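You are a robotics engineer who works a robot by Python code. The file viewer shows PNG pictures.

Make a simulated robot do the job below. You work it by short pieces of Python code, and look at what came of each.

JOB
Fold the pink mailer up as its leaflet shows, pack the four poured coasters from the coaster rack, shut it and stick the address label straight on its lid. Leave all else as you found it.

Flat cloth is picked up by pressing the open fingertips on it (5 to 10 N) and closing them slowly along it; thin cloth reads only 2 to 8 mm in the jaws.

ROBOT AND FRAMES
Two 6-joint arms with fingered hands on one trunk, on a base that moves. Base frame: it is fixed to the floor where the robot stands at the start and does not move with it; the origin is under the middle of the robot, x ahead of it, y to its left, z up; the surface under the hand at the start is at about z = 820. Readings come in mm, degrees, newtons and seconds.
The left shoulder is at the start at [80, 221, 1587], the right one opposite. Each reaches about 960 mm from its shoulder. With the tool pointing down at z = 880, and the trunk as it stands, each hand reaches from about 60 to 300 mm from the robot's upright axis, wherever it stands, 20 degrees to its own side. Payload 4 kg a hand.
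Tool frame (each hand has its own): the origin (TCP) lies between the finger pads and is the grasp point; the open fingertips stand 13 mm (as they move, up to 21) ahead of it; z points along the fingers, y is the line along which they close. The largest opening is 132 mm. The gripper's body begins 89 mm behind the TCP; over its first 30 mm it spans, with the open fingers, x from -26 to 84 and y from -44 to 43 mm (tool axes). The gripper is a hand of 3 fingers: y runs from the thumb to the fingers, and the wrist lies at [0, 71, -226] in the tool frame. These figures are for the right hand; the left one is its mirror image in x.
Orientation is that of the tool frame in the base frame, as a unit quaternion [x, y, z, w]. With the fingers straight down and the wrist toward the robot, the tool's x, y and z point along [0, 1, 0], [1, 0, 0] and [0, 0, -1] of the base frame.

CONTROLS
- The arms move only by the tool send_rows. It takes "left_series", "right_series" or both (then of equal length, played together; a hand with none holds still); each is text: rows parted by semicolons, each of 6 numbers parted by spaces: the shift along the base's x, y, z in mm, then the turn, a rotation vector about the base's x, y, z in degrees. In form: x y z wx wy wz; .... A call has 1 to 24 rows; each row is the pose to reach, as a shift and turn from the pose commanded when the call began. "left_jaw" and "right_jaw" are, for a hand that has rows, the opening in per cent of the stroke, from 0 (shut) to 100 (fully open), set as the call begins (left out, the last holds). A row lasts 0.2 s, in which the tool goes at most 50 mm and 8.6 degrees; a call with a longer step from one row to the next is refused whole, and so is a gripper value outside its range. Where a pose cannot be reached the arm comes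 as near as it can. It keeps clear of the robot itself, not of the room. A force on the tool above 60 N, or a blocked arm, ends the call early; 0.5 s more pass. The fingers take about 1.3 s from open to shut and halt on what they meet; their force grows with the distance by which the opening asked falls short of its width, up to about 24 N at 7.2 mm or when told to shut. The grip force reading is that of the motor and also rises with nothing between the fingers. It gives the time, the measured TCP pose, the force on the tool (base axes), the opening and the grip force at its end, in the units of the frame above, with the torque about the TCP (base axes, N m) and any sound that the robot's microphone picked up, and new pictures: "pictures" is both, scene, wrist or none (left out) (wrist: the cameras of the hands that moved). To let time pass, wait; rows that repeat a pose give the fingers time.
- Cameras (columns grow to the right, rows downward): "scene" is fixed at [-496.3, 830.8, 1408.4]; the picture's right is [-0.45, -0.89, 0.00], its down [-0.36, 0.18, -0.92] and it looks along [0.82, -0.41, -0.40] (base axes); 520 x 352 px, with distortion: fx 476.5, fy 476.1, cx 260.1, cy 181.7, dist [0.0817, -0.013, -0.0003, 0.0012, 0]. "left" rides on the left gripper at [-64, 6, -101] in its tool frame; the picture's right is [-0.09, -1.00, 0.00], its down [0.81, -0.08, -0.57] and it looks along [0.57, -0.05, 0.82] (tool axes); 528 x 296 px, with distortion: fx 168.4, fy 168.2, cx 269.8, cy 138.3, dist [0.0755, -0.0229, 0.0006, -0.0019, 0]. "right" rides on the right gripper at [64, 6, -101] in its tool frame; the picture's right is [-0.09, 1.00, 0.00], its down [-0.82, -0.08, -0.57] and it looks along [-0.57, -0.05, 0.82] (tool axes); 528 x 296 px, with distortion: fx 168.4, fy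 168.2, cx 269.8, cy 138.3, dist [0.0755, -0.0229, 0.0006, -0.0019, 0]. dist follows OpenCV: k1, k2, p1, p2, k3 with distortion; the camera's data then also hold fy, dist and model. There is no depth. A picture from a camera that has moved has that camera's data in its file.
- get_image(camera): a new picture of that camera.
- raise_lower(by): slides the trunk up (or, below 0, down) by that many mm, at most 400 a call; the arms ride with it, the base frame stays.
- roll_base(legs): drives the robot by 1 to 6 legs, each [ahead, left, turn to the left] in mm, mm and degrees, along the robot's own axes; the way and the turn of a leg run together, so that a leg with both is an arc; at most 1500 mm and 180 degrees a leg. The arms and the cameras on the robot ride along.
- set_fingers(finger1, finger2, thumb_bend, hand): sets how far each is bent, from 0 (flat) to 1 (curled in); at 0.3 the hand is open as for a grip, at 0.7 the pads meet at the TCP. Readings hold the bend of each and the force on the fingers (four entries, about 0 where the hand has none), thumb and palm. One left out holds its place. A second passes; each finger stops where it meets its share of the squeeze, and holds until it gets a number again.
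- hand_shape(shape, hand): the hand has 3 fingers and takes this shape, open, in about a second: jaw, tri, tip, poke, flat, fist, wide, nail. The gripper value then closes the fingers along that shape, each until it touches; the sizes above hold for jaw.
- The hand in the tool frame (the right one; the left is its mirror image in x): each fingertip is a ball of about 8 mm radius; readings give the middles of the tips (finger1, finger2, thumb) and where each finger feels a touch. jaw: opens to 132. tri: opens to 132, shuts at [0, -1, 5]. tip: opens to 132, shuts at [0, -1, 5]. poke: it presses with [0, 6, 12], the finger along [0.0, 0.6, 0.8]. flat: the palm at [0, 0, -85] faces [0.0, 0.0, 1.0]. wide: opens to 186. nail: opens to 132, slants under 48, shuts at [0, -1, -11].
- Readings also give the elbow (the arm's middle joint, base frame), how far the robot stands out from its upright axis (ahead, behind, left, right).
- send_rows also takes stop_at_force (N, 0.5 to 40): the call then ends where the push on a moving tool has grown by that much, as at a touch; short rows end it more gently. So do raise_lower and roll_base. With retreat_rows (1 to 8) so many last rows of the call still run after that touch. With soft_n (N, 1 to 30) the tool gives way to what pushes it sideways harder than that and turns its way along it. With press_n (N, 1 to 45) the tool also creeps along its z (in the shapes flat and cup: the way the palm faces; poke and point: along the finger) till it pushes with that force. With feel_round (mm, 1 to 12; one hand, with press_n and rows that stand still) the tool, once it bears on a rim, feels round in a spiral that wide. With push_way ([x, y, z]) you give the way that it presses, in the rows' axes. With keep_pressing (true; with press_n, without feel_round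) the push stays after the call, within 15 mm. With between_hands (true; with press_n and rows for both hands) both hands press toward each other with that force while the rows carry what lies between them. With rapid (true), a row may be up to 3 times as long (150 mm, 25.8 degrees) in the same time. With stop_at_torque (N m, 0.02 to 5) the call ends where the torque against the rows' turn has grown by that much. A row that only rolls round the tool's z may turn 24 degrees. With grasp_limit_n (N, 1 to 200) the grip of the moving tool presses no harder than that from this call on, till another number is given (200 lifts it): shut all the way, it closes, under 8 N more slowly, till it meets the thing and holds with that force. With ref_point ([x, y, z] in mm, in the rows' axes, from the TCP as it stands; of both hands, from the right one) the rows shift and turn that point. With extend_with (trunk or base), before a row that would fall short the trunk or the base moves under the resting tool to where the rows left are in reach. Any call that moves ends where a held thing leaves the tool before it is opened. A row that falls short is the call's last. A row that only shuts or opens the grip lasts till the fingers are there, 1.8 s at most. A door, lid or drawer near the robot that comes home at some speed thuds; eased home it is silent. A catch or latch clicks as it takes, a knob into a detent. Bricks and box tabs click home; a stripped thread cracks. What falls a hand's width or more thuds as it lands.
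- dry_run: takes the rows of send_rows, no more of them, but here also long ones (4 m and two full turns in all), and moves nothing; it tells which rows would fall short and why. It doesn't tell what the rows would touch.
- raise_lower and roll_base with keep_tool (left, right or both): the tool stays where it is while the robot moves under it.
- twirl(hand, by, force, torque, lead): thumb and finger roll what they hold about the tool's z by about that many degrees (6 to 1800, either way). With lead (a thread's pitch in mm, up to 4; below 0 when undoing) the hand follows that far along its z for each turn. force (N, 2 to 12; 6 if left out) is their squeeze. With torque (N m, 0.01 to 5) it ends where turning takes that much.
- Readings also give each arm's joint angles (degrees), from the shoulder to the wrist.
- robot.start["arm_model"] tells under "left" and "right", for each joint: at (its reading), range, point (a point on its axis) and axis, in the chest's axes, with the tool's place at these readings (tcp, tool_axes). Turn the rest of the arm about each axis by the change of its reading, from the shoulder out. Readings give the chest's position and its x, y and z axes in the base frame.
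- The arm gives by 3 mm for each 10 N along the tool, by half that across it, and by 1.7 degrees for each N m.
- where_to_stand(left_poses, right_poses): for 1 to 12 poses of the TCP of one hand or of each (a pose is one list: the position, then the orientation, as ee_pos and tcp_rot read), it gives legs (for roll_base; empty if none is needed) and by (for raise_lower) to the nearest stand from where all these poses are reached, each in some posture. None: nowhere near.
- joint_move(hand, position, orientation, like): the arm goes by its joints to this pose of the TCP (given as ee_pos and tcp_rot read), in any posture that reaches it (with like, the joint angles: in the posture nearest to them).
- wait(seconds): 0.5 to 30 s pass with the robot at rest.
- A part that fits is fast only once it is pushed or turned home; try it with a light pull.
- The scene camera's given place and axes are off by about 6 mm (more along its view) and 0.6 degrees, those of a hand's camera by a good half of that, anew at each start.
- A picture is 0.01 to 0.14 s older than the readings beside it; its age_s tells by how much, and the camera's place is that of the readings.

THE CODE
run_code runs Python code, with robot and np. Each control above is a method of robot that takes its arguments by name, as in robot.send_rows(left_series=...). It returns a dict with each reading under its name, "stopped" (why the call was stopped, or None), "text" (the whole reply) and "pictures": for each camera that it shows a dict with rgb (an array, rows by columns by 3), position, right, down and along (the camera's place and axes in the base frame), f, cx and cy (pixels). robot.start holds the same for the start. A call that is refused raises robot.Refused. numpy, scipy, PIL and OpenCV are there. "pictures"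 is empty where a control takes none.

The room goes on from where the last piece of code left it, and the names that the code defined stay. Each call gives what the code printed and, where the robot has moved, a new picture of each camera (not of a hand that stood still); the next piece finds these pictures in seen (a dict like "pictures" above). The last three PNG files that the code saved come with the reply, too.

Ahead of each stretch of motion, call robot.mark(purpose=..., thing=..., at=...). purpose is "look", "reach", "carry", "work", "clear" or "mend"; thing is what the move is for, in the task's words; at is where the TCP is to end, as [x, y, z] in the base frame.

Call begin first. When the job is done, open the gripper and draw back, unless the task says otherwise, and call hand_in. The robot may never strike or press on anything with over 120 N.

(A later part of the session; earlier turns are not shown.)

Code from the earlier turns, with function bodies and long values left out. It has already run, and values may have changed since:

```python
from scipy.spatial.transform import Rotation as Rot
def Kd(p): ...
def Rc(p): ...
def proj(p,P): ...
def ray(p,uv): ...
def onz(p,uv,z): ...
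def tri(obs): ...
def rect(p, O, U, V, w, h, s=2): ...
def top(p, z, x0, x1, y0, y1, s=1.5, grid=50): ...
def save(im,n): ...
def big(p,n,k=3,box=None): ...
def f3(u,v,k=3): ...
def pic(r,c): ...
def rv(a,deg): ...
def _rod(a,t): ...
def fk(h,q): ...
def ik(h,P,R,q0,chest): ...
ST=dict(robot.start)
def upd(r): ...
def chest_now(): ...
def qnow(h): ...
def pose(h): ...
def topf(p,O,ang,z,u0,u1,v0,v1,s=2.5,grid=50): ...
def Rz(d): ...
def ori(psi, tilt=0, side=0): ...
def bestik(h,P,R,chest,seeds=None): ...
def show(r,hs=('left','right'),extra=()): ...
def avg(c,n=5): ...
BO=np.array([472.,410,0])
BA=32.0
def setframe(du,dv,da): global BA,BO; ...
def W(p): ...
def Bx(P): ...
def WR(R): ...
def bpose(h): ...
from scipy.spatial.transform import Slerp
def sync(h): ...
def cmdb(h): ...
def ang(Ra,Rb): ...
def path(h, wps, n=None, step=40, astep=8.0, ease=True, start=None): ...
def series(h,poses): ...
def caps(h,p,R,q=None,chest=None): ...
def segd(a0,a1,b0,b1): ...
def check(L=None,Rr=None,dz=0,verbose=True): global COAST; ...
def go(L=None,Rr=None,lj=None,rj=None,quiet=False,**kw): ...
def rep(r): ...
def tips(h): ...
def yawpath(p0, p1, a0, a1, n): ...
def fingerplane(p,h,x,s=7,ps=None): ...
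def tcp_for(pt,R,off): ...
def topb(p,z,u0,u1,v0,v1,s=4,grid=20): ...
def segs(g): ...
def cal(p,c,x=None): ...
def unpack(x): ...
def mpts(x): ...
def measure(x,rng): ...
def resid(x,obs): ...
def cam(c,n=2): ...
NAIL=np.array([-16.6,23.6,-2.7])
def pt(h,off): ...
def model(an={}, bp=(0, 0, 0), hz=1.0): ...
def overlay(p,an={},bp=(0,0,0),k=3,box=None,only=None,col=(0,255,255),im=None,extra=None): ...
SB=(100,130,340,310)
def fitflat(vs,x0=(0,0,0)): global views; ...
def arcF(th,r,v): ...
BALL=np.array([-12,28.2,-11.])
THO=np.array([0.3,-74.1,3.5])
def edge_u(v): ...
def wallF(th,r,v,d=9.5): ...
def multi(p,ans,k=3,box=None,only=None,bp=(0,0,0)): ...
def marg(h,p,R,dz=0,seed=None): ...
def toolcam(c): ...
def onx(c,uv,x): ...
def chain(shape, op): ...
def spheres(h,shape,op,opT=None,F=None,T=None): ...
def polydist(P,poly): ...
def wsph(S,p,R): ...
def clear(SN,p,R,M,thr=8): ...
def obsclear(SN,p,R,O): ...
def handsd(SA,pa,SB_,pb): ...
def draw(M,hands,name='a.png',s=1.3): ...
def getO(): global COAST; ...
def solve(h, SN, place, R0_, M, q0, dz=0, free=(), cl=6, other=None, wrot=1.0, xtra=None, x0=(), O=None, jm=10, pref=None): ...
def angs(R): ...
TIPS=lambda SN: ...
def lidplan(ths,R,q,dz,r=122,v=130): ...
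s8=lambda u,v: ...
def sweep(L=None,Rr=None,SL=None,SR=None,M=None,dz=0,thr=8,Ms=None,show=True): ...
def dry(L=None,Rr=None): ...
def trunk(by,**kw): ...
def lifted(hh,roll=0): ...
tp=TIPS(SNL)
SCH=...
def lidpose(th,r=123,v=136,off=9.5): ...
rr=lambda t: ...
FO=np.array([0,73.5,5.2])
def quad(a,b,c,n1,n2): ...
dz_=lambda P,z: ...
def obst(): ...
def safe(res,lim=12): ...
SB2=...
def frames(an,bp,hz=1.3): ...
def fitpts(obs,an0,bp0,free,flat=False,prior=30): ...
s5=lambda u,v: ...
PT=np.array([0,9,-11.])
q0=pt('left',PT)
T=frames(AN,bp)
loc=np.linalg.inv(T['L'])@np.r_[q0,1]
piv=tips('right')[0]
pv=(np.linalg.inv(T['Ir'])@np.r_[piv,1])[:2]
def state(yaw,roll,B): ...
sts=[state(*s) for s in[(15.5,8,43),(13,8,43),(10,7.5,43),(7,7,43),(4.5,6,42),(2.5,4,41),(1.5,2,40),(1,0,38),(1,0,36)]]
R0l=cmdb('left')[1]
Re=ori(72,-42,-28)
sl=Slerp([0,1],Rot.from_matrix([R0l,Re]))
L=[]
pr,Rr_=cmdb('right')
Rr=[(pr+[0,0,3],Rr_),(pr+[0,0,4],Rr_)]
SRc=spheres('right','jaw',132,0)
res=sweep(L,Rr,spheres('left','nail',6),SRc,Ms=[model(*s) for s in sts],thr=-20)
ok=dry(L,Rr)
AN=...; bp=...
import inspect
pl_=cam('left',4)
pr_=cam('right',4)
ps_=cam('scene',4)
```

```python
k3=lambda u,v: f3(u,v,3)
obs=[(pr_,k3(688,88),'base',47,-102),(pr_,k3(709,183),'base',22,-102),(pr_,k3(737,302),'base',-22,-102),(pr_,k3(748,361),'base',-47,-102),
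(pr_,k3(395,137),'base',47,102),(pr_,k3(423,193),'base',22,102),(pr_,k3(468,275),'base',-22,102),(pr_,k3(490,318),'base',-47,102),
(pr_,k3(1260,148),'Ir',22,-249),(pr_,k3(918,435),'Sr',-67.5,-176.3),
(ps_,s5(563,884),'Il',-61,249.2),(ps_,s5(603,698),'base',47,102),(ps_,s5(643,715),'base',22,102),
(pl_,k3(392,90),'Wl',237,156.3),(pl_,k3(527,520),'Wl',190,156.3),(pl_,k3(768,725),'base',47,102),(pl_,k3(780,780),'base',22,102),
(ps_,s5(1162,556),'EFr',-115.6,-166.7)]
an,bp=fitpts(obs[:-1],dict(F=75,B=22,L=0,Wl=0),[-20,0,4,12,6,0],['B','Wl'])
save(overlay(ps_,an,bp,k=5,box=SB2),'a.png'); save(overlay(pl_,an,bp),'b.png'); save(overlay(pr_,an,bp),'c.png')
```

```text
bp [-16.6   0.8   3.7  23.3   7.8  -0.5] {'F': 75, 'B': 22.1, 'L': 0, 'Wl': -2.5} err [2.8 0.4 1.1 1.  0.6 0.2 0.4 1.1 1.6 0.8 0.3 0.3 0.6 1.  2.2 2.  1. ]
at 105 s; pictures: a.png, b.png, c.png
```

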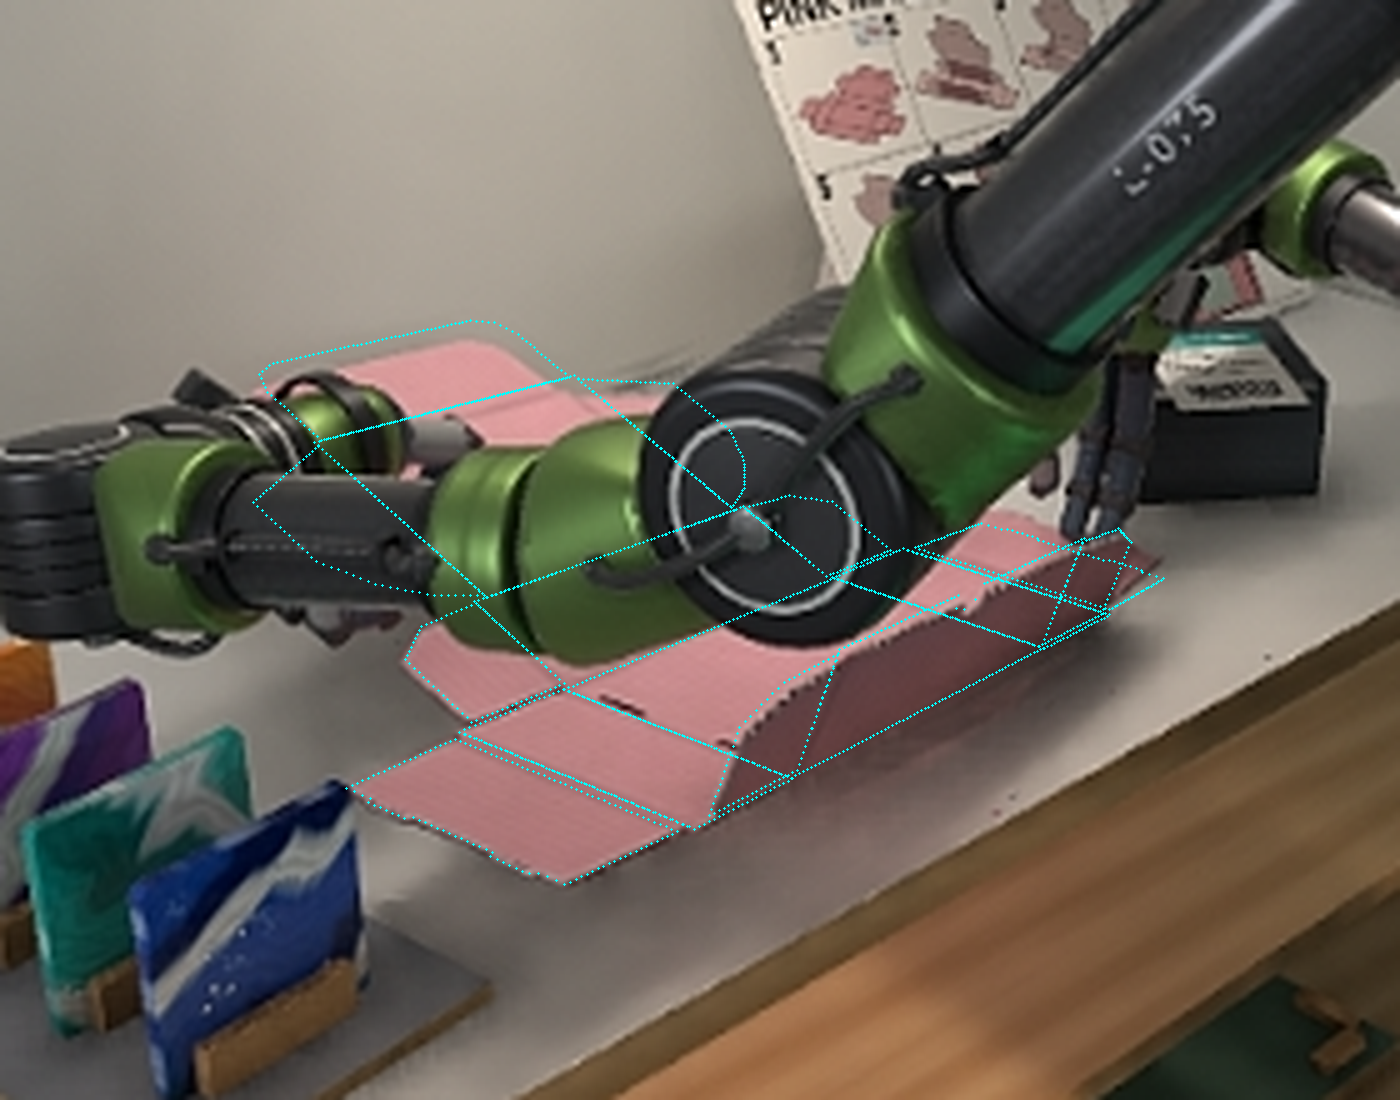

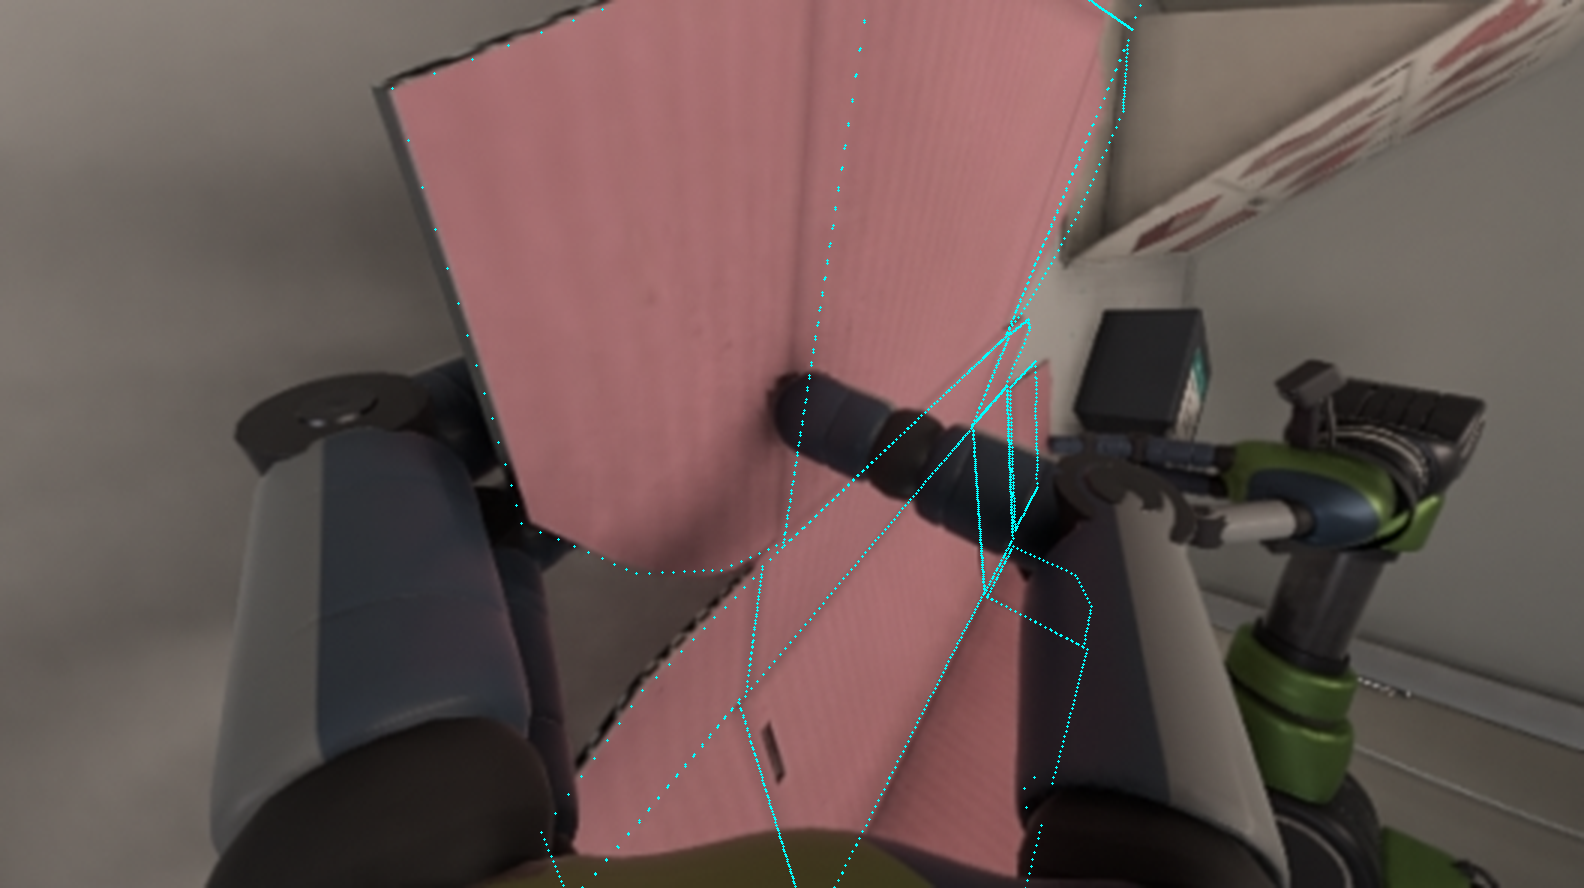

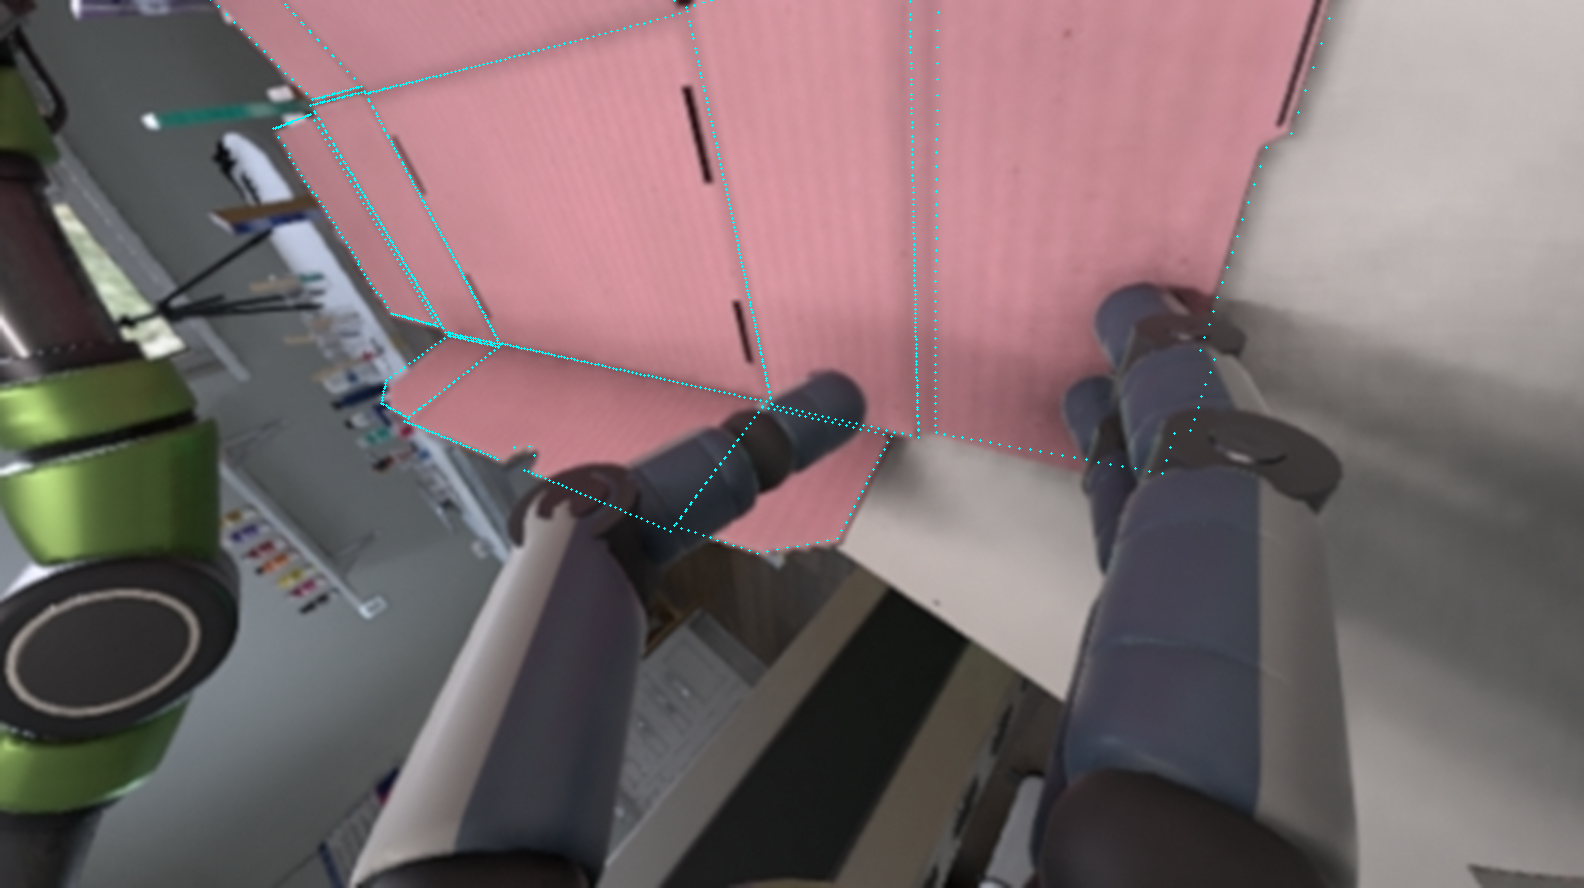

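```python
o2=obs[:-1]+[(pr_,k3(840,545),'EFr',-115.6,-166.7),(pr_,k3(765,553),'EFr',-130.3,-143),(pr_,k3(412,427),'F',-134.8,105),(ps_,s5(825,672),'F',-134.8,105),(ps_,s5(965,612),'F',-124,0),(ps_,s5(716,812),'EFl',-69.6,166.7)]
an,bp=fitpts(o2,dict(F=70,B=22,L=0,Wl=0),[-17,0,4,22,7,0],['B','Wl','F'])
for sh,op in(('jaw',132),('jaw',70),('jaw',0),('nail',46),('nail',0),('wide',186)):
    try: print(sh,op,[np.round(c,0).tolist() for c in chain(sh,op)])
    except Exception as e: print(sh,op,e)
print([ (t,np.round(SCH(t)).tolist()) for t in (10,30,50,70,90,110,135)])
print(ST['right_fingertips'],ST['left_fingertips'],[k for k in ST if 'bend' in k],ST.get('right_finger bends'))
```

```text
bp [-16.7   0.9   3.7  23.1   7.9  -0.8] {'F': 71.7, 'B': 21.8, 'L': 0, 'Wl': -2.8} err [2.9 0.5 1.2 1.2 0.7 0.2 0.2 1.1 1.4 0.5 0.3 0.4 0.6 1.1 2.3 2.1 0.9 1.1
 1.7 0.6 5.6 1.  1.5]
jaw 132 [[[30.0, -95.0], [57.0, -50.0], [66.0, -19.0], [74.0, 5.0]], [[-30.0, -95.0], [-57.0, -48.0], [-69.0, -14.0], [-74.0, 4.0]]]
jaw 70 [[[30.0, -95.0], [53.0, -47.0], [47.0, -17.0], [43.0, 5.0]], [[-30.0, -95.0], [-54.0, -44.0], [-47.0, -13.0], [-43.0, 4.0]]]
jaw 0 [[[30.0, -95.0], [38.0, -43.0], [23.0, -14.0], [8.0, 5.0]], [[-30.0, -95.0], [-39.0, -40.0], [-17.0, -12.0], [-8.0, 4.0]]]
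nail 46 [[[30.0, -95.0], [61.0, -53.0], [49.0, -23.0], [31.0, -11.0]], [[-30.0, -95.0], [-67.0, -54.0], [-46.0, -27.0], [-32.0, -12.0]]]
nail 0 [[[30.0, -95.0], [41.0, -45.0], [26.0, -23.0], [8.0, -11.0]], [[-30.0, -95.0], [-51.0, -45.0], [-23.0, -27.0], [-9.0, -12.0]]]
wide 186 [[[30.0, -95.0], [65.0, -53.0], [84.0, -21.0], [101.0, 5.0]], [[-30.0, -95.0], [-65.0, -51.0], [-90.0, -15.0], [-101.0, 4.0]]]
[(10, [112.0, -37.0, 0.0]), (30, [92.0, -42.0, -10.0]), (50, [72.0, -47.0, -27.0]), (70, [58.0, -44.0, -45.0]), (90, [48.0, -28.0, -60.0]), (110, [48.0, -2.0, -60.0]), (135, [48.0, 9.0, -61.0])]
[[11.8, 74.5, 5.0], [-12.1, 72.4, 6.2], [-0.1, 6.2, -4.1]] [[-11.7, 22.3, -11.7], [11.9, 17.1, -9.9], [0.5, -1.5, -14.0]] ['left_bend', 'right_bend'] None
at 105 s; pictures: none, as the robot has not moved
```

```python
setframe(-16.7,2.4,3.7); print(BO,BA,[round(edge_u(v)) for v in(-250,-100,0,100,250)])
print(np.round(tips('right'),1),np.round(tips('left'),1),angs(bpose('right')[1]),angs(bpose('left')[1]))
SRo=spheres('right','jaw',132)
for ps,sd,u,v in[(-90,20,-40,-97),(-85,25,-40,-95),(-95,25,-40,-95),(-100,25,-40,-92),(-100,20,-38,-90),(-105,25,-36,-88),(-110,20,-36,-88)]:
    R=ori(ps,2,sd); p=tcp_for((u,v,10.7),R,THO); out={}
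    for th in(90,110,125,135):
        for k,d in clear(SRo,p,R,model(dict(F=71,B=th)),12).items():
            if 'tip' not in k[0] and d<out.get(k,(99,))[0]: out[k]=(d,th)
    O=getO(); print(ps,sd,u,v,'fing',np.round(p+R@FO),marg('right',p,R),out,{o:round(d.min()) for o,d in obsclear(SRo,p,R,O).items() if d.min()<60})
```

```text
[432.28863238 403.91515771   0.        ] 28.20970734368393 [-179, -153, -136, -119, -93]
[[  -6.2 -238.2   11.3]
 [ -29.9 -234.3   11.6]
 [ -15.2 -190.5   61.6]] [[189.8 105.1  72.5]
 [166.6 100.9  66.7]
 [171.4  90.8  85.9]] [-94, -39, 0] [68, -43, -28]
-90 20 -40 -97 fing [ -40. -245.   14.] (38, [-4, -11, 106, 38, -76, 83]) {('th3', 'base'): (4.9, 90), ('th3', 'Sr'): (7.7, 90), ('f23', 'Ir'): (6.8, 90), ('f23', 'table'): (9.2, 90), ('th3', 'table'): (7.3, 90), ('cam', 'Wr'): (2.1, 125), ('palm', 'Wr'): (-5.6, 135)} {'disp': 53}
-85 25 -40 -95 fing [ -27. -242.   14.] (39, [-3, -12, 105, 41, -75, 74]) {('th3', 'base'): (4.7, 90), ('th1', 'EFr'): (10.6, 90), ('th3', 'Sr'): (8.6, 90), ('f23', 'Ir'): (5.6, 90), ('f23', 'table'): (8.0, 90), ('th3', 'table'): (7.1, 90), ('cam', 'Wr'): (-2.5, 125), ('palm', 'Wr'): (-0.2, 135)} {'disp': 53}
-95 25 -40 -95 fing [ -52. -242.   14.] (38, [-7, -16, 108, 36, -66, 85]) {('th3', 'base'): (4.7, 90), ('th1', 'F'): (8.9, 90), ('th2', 'F'): (11.3, 90), ('th1', 'EFr'): (6.8, 90), ('th2', 'EFr'): (11.3, 90), ('th3', 'Sr'): (8.9, 90), ('f23', 'Ir'): (6.4, 90), ('f23', 'table'): (8.0, 90), ('th3', 'table'): (7.1, 90), ('cam', 'Wr'): (-3.9, 125), ('palm', 'Wr'): (7.0, 135)} {'disp': 57}
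-100 25 -40 -92 fing [ -65. -237.   14.] (37, [-10, -17, 109, 33, -61, 92]) {('th3', 'base'): (4.7, 90), ('th1', 'F'): (5.7, 90), ('th2', 'F'): (10.5, 90), ('th1', 'EFr'): (5.3, 90), ('th2', 'EFr'): (10.8, 90), ('th3', 'Sr'): (11.1, 90), ('f23', 'table'): (8.0, 90), ('th3', 'table'): (7.1, 90), ('cam', 'Wr'): (-4.3, 125), ('palm', 'Wr'): (9.4, 135)} {}
-100 20 -38 -90 fing [ -63. -235.   14.] (38, [-9, -14, 108, 33, -67, 95]) {('th3', 'base'): (4.9, 90), ('f23', 'table'): (9.2, 90), ('th3', 'table'): (7.3, 90), ('cam', 'Wr'): (-6.0, 125), ('palm', 'Wr'): (-2.0, 135)} {}
-105 25 -36 -88 fing [ -74. -231.   14.] (37, [-13, -18, 110, 28, -57, 100]) {('th3', 'base'): (4.7, 90), ('th1', 'F'): (7.2, 90), ('th1', 'EFr'): (7.5, 90), ('f23', 'table'): (8.0, 90), ('th3', 'table'): (7.1, 90), ('cam', 'Wr'): (-5.6, 125), ('palm', 'Wr'): (7.8, 135)} {}
-110 20 -36 -88 fing [ -86. -227.   14.] (37, [-14, -16, 110, 25, -60, 110]) {('th3', 'base'): (4.9, 90), ('th1', 'F'): (11.7, 90), ('f23', 'table'): (9.2, 90), ('th3', 'table'): (7.3, 90), ('cam', 'Wr'): (-6.0, 125), ('palm', 'L'): (9.6, 135), ('palm', 'Wr'): (0.9, 135)} {}
at 105 s; pictures: none, as the robot has not moved
```

```python
RH=ori(-90,3.5,24); hold=tcp_for((-40,-97,2.5),RH,THO); print(np.round(hold,1),np.round(hold+RH@np.array([-12,73.5,5.2]),1))
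SNL=spheres('left','nail',46)
ths=list(range(45,133,6))+[132]
for v in(118,126,134):
    L=[lidpose(t,r=132-(t-45)*0.12,v=v) for t in ths]; Ms=[model(dict(F=71,B=t)) for t in ths]
    print(v); res=sweep(L,[(hold+[0,0,8],RH)],SNL,SRo,Ms=Ms,thr=6)
print([np.round(a[0]).tolist() for a in L[::3]], np.round(cmdb('left')[0]))
```

```text
[ -41.7 -170.8   10.1] [ -50.5 -244.7    5. ]
118
16 rows {'l f23-Wl': (0.9, 0), 'l f22-Wl': (-4.4, 0), 'l f21-Wl': (-2.1, 15), 'l f2tip-Wl': (0.1, 0), 'l f11-Wl': (-3.3, 10), 'r thtip-base': (-0.5, 0), 'r th3-base': (4.6, 0), 'r thtip-Sr': (4.8, 0), 'r f2tip-Ir': (2.8, 0), 'r thtip-table': (1.9, 0), 'r f2tip-table': (5.2, 0), 'l J6': (8.5, 8), 'r cam-Wr': (-6.3, 13)}
  end q {'left': [15, -11, 112, 64, -102, 20], 'right': [-5, -14, 117, 35, -80, 87]}
126
16 rows {'l f2tip-Wl': (0.1, 0), 'l f23-Wl': (0.9, 0), 'l f22-Wl': (-1.6, 0), 'r thtip-base': (-0.5, 0), 'r th3-base': (4.6, 0), 'r thtip-Sr': (4.8, 0), 'r f2tip-Ir': (2.8, 0), 'r thtip-table': (1.9, 0), 'r f2tip-table': (5.2, 0), 'l J6': (7.5, 8), 'l f11-Wl': (2.8, 11), 'r cam-Wr': (-6.3, 13), 'l f21-Wl': (5.9, 15)}
  end q {'left': [16, -11, 112, 65, -103, 19], 'right': [-5, -14, 117, 35, -80, 87]}
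134
16 rows {'l f2tip-Wl': (0.1, 0), 'l f23-Wl': (0.9, 0), 'l f22-Wl': (1.2, 0), 'r thtip-base': (-0.5, 0), 'r th3-base': (4.6, 0), 'r thtip-Sr': (4.8, 0), 'r f2tip-Ir': (2.8, 0), 'r thtip-table': (1.9, 0), 'r f2tip-table': (5.2, 0), 'l J6': (6.5, 9), 'r cam-Wr': (-6.3, 13)}
  end q {'left': [17, -11, 112, 65, -104, 19], 'right': [-5, -14, 117, 35, -80, 87]}
[[168.0, 105.0, 99.0], [134.0, 106.0, 126.0], [92.0, 106.0, 138.0], [50.0, 104.0, 131.0], [13.0, 104.0, 113.0], [-14.0, 105.0, 94.0]] [174.  82.  74.]
at 105 s; pictures: none, as the robot has not moved
```

```python
TH90=np.array([0.3,-67.5,4.5]); SR90=spheres('right','jaw',119)
hold=tcp_for((-38,-107,2.5),RH,TH90); print(np.round(hold,1),np.round(hold+RH@np.array([-12,67,6]),1))
ths=list(range(50,133,6))+[132]
La=[lidpose(t,r=132-(t-45)*0.12,v=133) for t in ths]; Ms=[model(dict(F=71,B=t)) for t in ths]
res=sweep(La,[(hold+[0,0,8],RH)],SNL,SR90,Ms=Ms,thr=6)
p0,R0r=cmdb('right'); Rm=ori(-92,-18,12); 
R1=path('right',[(tcp_for((-27,-238,17),Rm,FO),Rm),(hold+[0,0,16],RH)])
res2=sweep(None,R1,SNL,SR90,M=model(dict(F=71,B=22),(0,-1.5,0,23,7.9,-0.8)),thr=4)
if safe(res2):
    robot.mark(purpose='mend',thing='pink mailer',at=W(hold).tolist())
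    r=go(None,R1,rj=90,grasp_limit_n=200)
    pL,RL=cmdb('left')
    Lq=[(pL,RL)]+path('left',[La[0]],n=4)
    r=go(Lq,path('right',[(hold,RH)],n=2),lj=35,grasp_limit_n=200)
    pl_=cam('left'); pr_=cam('right'); ps_=cam('scene')
    an=dict(F=71,B=50); save(overlay(ps_,an,k=5,box=SB2),'a.png'); save(overlay(pl_,an),'b.png'); save(overlay(pr_,an),'c.png')
```

```text
[ -40.1 -174.1   10.6] [ -48.6 -241.6    4.3]
15 rows {'l J6': (6.6, 8), 'l f2tip-Wl': (0.1, 0), 'l f23-Wl': (1.1, 0), 'l f22-Wl': (1.6, 0), 'r thtip-base': (0.4, 0), 'r th3-base': (5.4, 0), 'r thtip-Sr': (0.5, 0), 'r th3-Sr': (5.4, 0), 'r f2tip-Ir': (2.9, 0), 'r thtip-table': (2.8, 0), 'r f2tip-table': (5.3, 0), 'r cam-Wr': (-3.2, 12)}
  end q {'left': [17, -11, 112, 65, -104, 19], 'right': [-5, -13, 117, 35, -80, 86]}
7 rows {'l J6': (14.6, 6), 'r J6': (12.9, 0), 'r f21-disp': (27.9, 0), 'r thtip-base': (0.5, 6), 'r thtip-Sr': (1.0, 6)}
  end q {'left': [11, 35, 45, 84, -100, 58], 'right': [-5, -13, 118, 35, -81, 87]}
t 107.3 stopped: None chest z 1377.4
  left box [175.4  79.9  74.5] err [ 1.3 -2.3  1. ] 0.5 F [ 0.4 -0.7 -0.9] open 5.1 ff [0.0, 4.9, 0.1, 0.0, 4.4, 0.1]
  right box [ -40.  -175.5   25.7] err [ 0.1 -1.3 -0.9] 0.3 F [-0.9  1.4  1.4] open 119.9 ff [0.0, 0.1, 0.0, 0.0, 1.7, 0.0]
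     left_touch: [-, [11.0, 10.6, -12.7], [-0.3, 1.9, -2.9]]
     right_touch: [-, -, [-4.8, -76.8, 12.1]]
     right joints allow a turn about the tool's z of: [70.0, -50.0]
t 109.1 stopped: None chest z 1376.9
  left box [158.3 103.  108.3] err [-0.9 -1.3  0.5] 0.2 F [ 0.3  0.6 -1.8] open 48.7 ff [0.1, 1.2, 0.0, 0.0, 0.0, 0.0]
  right box [ -38.  -173.9   16.4] err [2.1 0.2 5.8] 1.4 F [-0.3 -2.8 16. ] open 120.0 ff [0.1, 2.5, 0.0, 0.0, 13.1, 0.1]
     left_touch: [-, [15.4, 34.7, -8.7], -]
     right_touch: [-, [-15.5, 73.7, 12.0], [-5.5, -77.1, 11.3]]
     left joints allow a turn about the tool's z of: [20.0, -90.0]
     right joints allow a turn about the tool's z of: [70.0, -60.0]
at 109 s; pictures: scene, right, left, a.png, b.png, c.png
```

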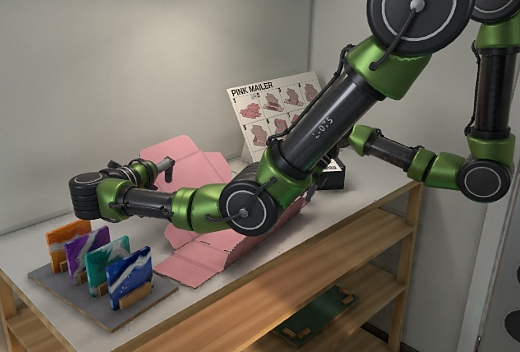

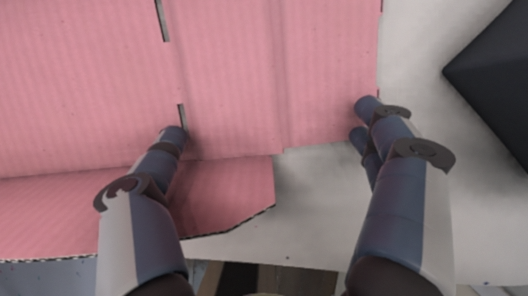

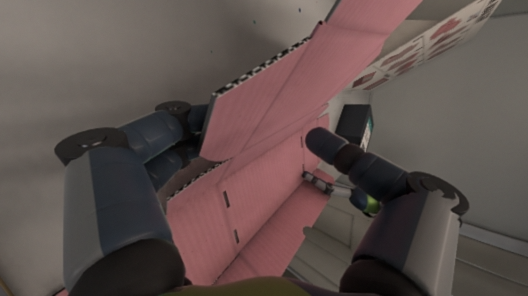

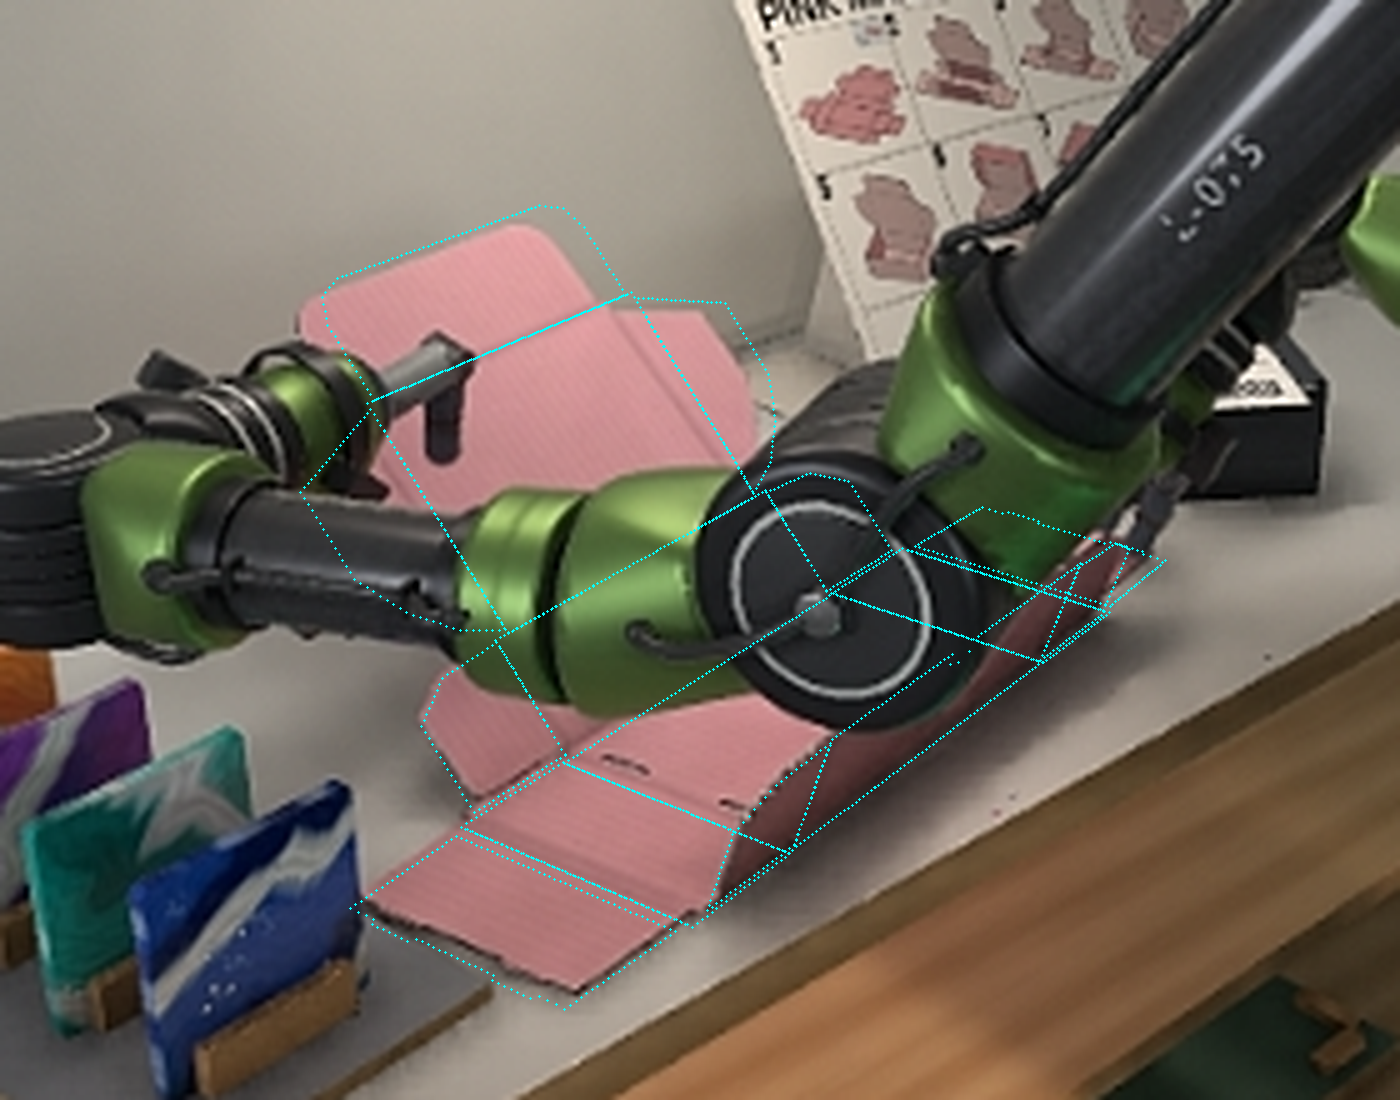

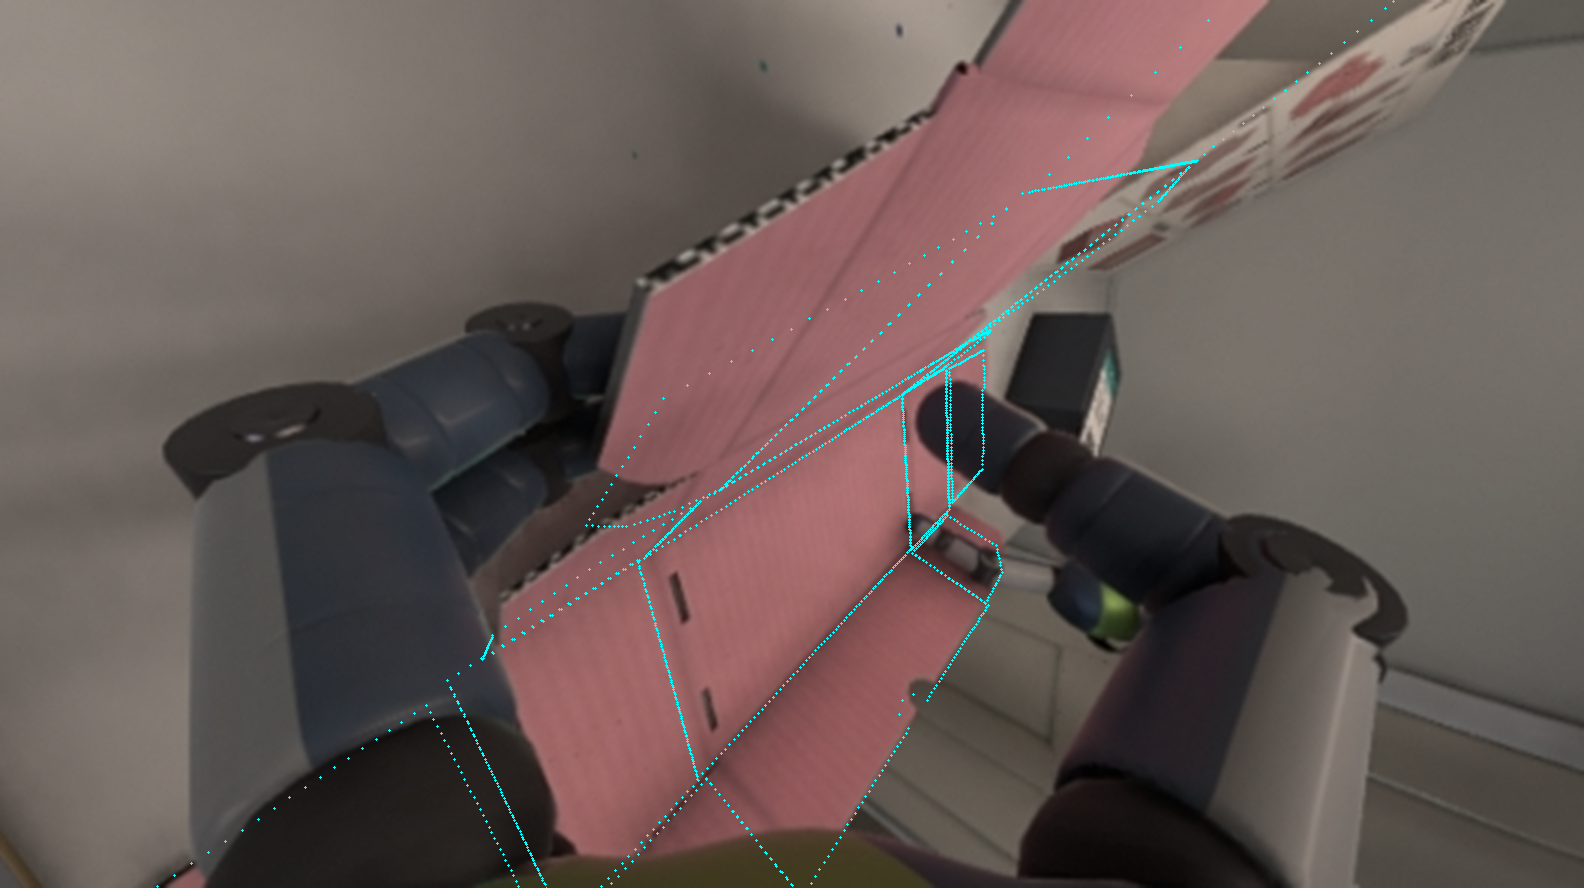

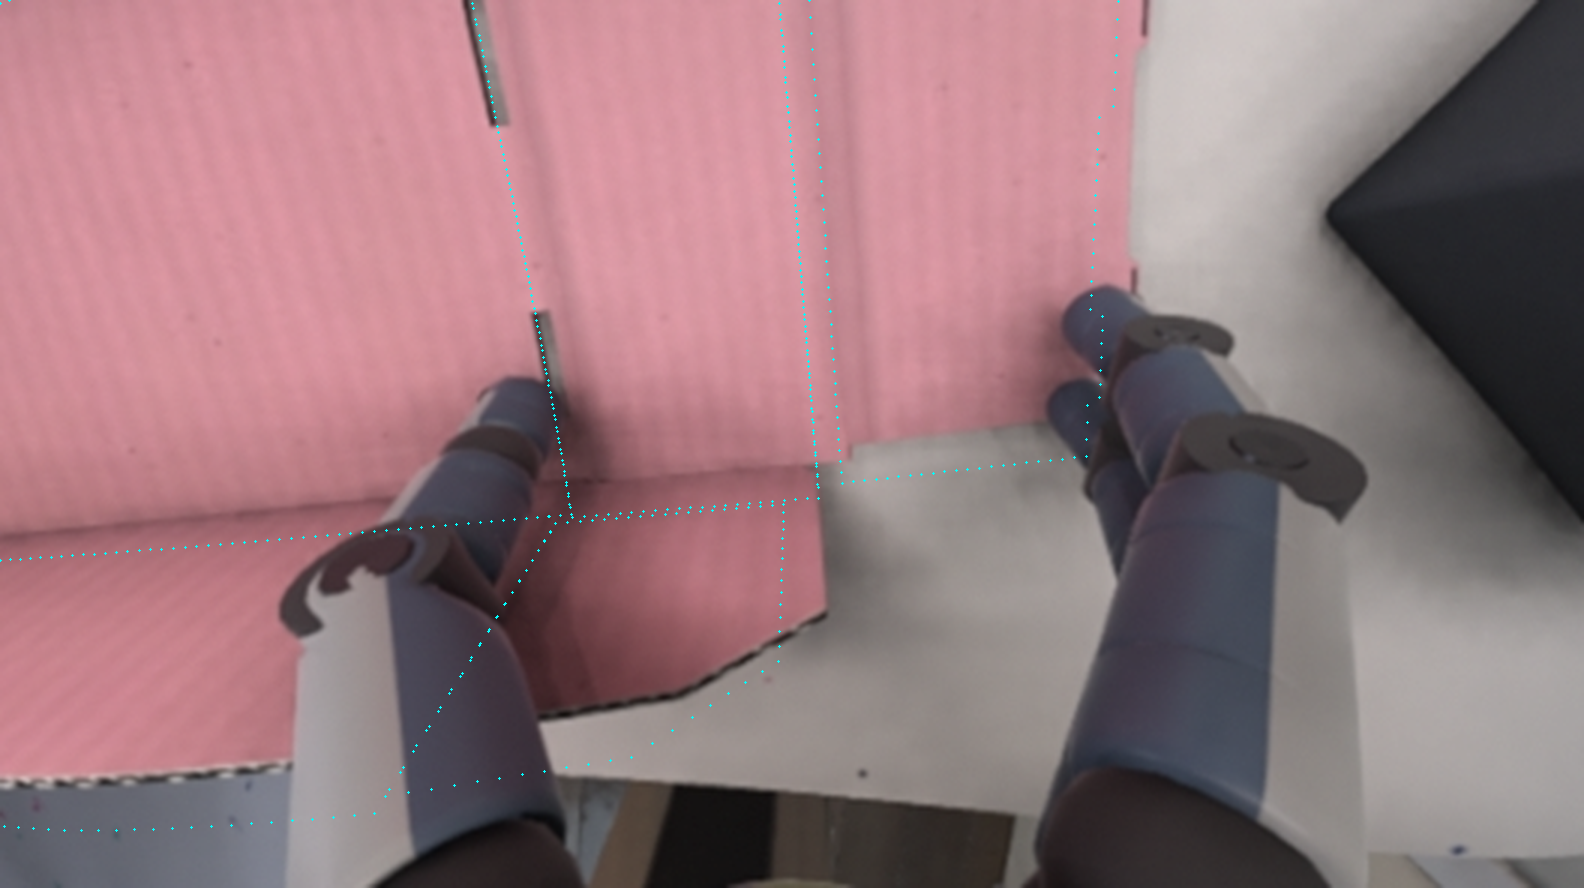

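```python
obs=[(pr_,k3(500,125),'base',22,-102),(pr_,k3(541,314),'base',-22,-102),(pr_,k3(852,447),'Ir',-63.7,-183),(pr_,k3(1136,55),'Ir',22,-249.2),(pr_,k3(1133,262),'Ir',-22,-249.2),
(pr_,k3(825,610),'EFr',-115.6,-166.7),(pr_,k3(680,692),'EFr',-130.3,-143),
(ps_,s5(580,990),'Il',-61,249.2),(ps_,s5(362,900),'Il',61,249.2),(ps_,s5(603,757),'base',47,102),(ps_,s5(648,773),'base',22,102),
(pl_,k3(673,573),'base',47,102),(pl_,k3(686,622),'base',22,102),(pl_,k3(706,690),'base',-22,102),(pl_,k3(714,728),'base',-47,102),
(pl_,k3(650,292),'Wl',237,156.3),(pl_,k3(603,468),'Wl',190,156.3),(ps_,s5(608,308),'L',263.2,-94),(ps_,s5(700,312),'Wr',237,-156.3)]
an,bp=fitpts(obs,dict(F=71,B=48,L=0,Wl=0),[5,-5,1,1,1,0],['B','Wl','F','L'])
```

```text
bp [ 6.3 -7.9  1.1  1.6  0.2  0.4] {'F': 73.7, 'B': 44.0, 'L': 0.4, 'Wl': 6.9} err [0.  1.5 7.1 0.8 1.6 1.6 1.3 0.6 1.2 0.8 0.2 0.7 1.4 0.9 1.6 0.5 2.  1.5
 0.3]
at 109 s; pictures: none, as the robot has not moved
```

```python
setframe(6.3,-7.9,1.1)
ths=[50,57,64,71,78,85,92,99,106,112,117,121]
La=[lidpose(t,r=134-(t-45)*0.16,v=131,off=9) for t in ths]; Ms=[model(dict(F=72,B=t)) for t in ths]
La=path('left',La); print(len(La))
pr0,Rr0=cmdb('right')
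res=sweep(La,[bpose('right')],SNL,SR90,Ms=[model(dict(F=72,B=t)) for t in np.linspace(50,121,len(La))],thr=4)
if safe(res):
    robot.mark(purpose='work',thing='pink mailer back wall',at=W(La[-1][0]).tolist())
    r=go(La,[(pr0-[0,0,3.5],Rr0)])
    if not r['stopped']:
        for s in(1,3,6):
            r=upd(robot.wait(seconds=s)); print(r['clock'],np.round(np.array(r['left_force'])@Rz(BA),2),r['left_finger forces'])
    pl_=cam('left'); pr_=cam('right'); ps_=cam('scene')
    an=dict(F=72,B=120); save(overlay(ps_,an,k=5,box=SB2),'a.png'); save(overlay(pl_,an),'b.png'); save(overlay(pr_,an),'c.png')
```

```text
9
9 rows {'l J6': (9.0, 5), 'l f23-Wl': (-9.0, 4), 'l f22-Wl': (-10.4, 4), 'l f12-Wl': (-9.5, 1), 'l f13-Wl': (-9.8, 1), 'l f2tip-Wl': (-5.8, 5), 'l f1tip-Wl': (-8.7, 0), 'r thtip-base': (-0.1, 0), 'r f2tip-Ir': (-1.0, 0), 'r thtip-table': (2.3, 0), 'r f2tip-table': (1.4, 0), 'r cam-Wr': (-5.2, 8)}
  end q {'left': [15, -7, 110, 67, -103, 26], 'right': [-4, -13, 116, 37, -80, 85]}
t 111.6 stopped: None chest z 1376.8
  left box [  3.7 101.5 108.7] err [-1.8 -0.1  1.7] 0.4 F [ 1.8 -1.3  1.8] open 48.6 ff [0.0, 1.6, 0.0, 0.0, 0.0, 0.0]
  right box [ -47.4 -165.3   16. ] err [2.1 0.  8.9] 1.3 F [-0.3 -0.6 22.2] open 118.7 ff [0.0, 7.0, 0.1, 0.0, 15.5, 0.1]
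     left_touch: [-, [16.9, 28.8, -8.6], -]
     right_touch: [-, [-15.7, 73.2, 12.8], [-4.6, -77.4, 10.7]]
     left joints allow a turn about the tool's z of: [200.0, -130.0]
     right joints allow a turn about the tool's z of: [70.0, -60.0]
112.6 [ 1.28 -0.37  1.4 ] [0.1, 1.1, 0.0, 0.0, 0.0, 0.0]
115.6 [1.24 0.57 1.  ] [0.0, 1.1, 0.1, 0.0, 0.1, 0.0]
121.6 [1.57 0.15 1.2 ] [0.0, 1.1, 0.0, 0.0, 0.1, 0.0]
at 122 s; pictures: scene, left, a.png, b.png, c.png
```

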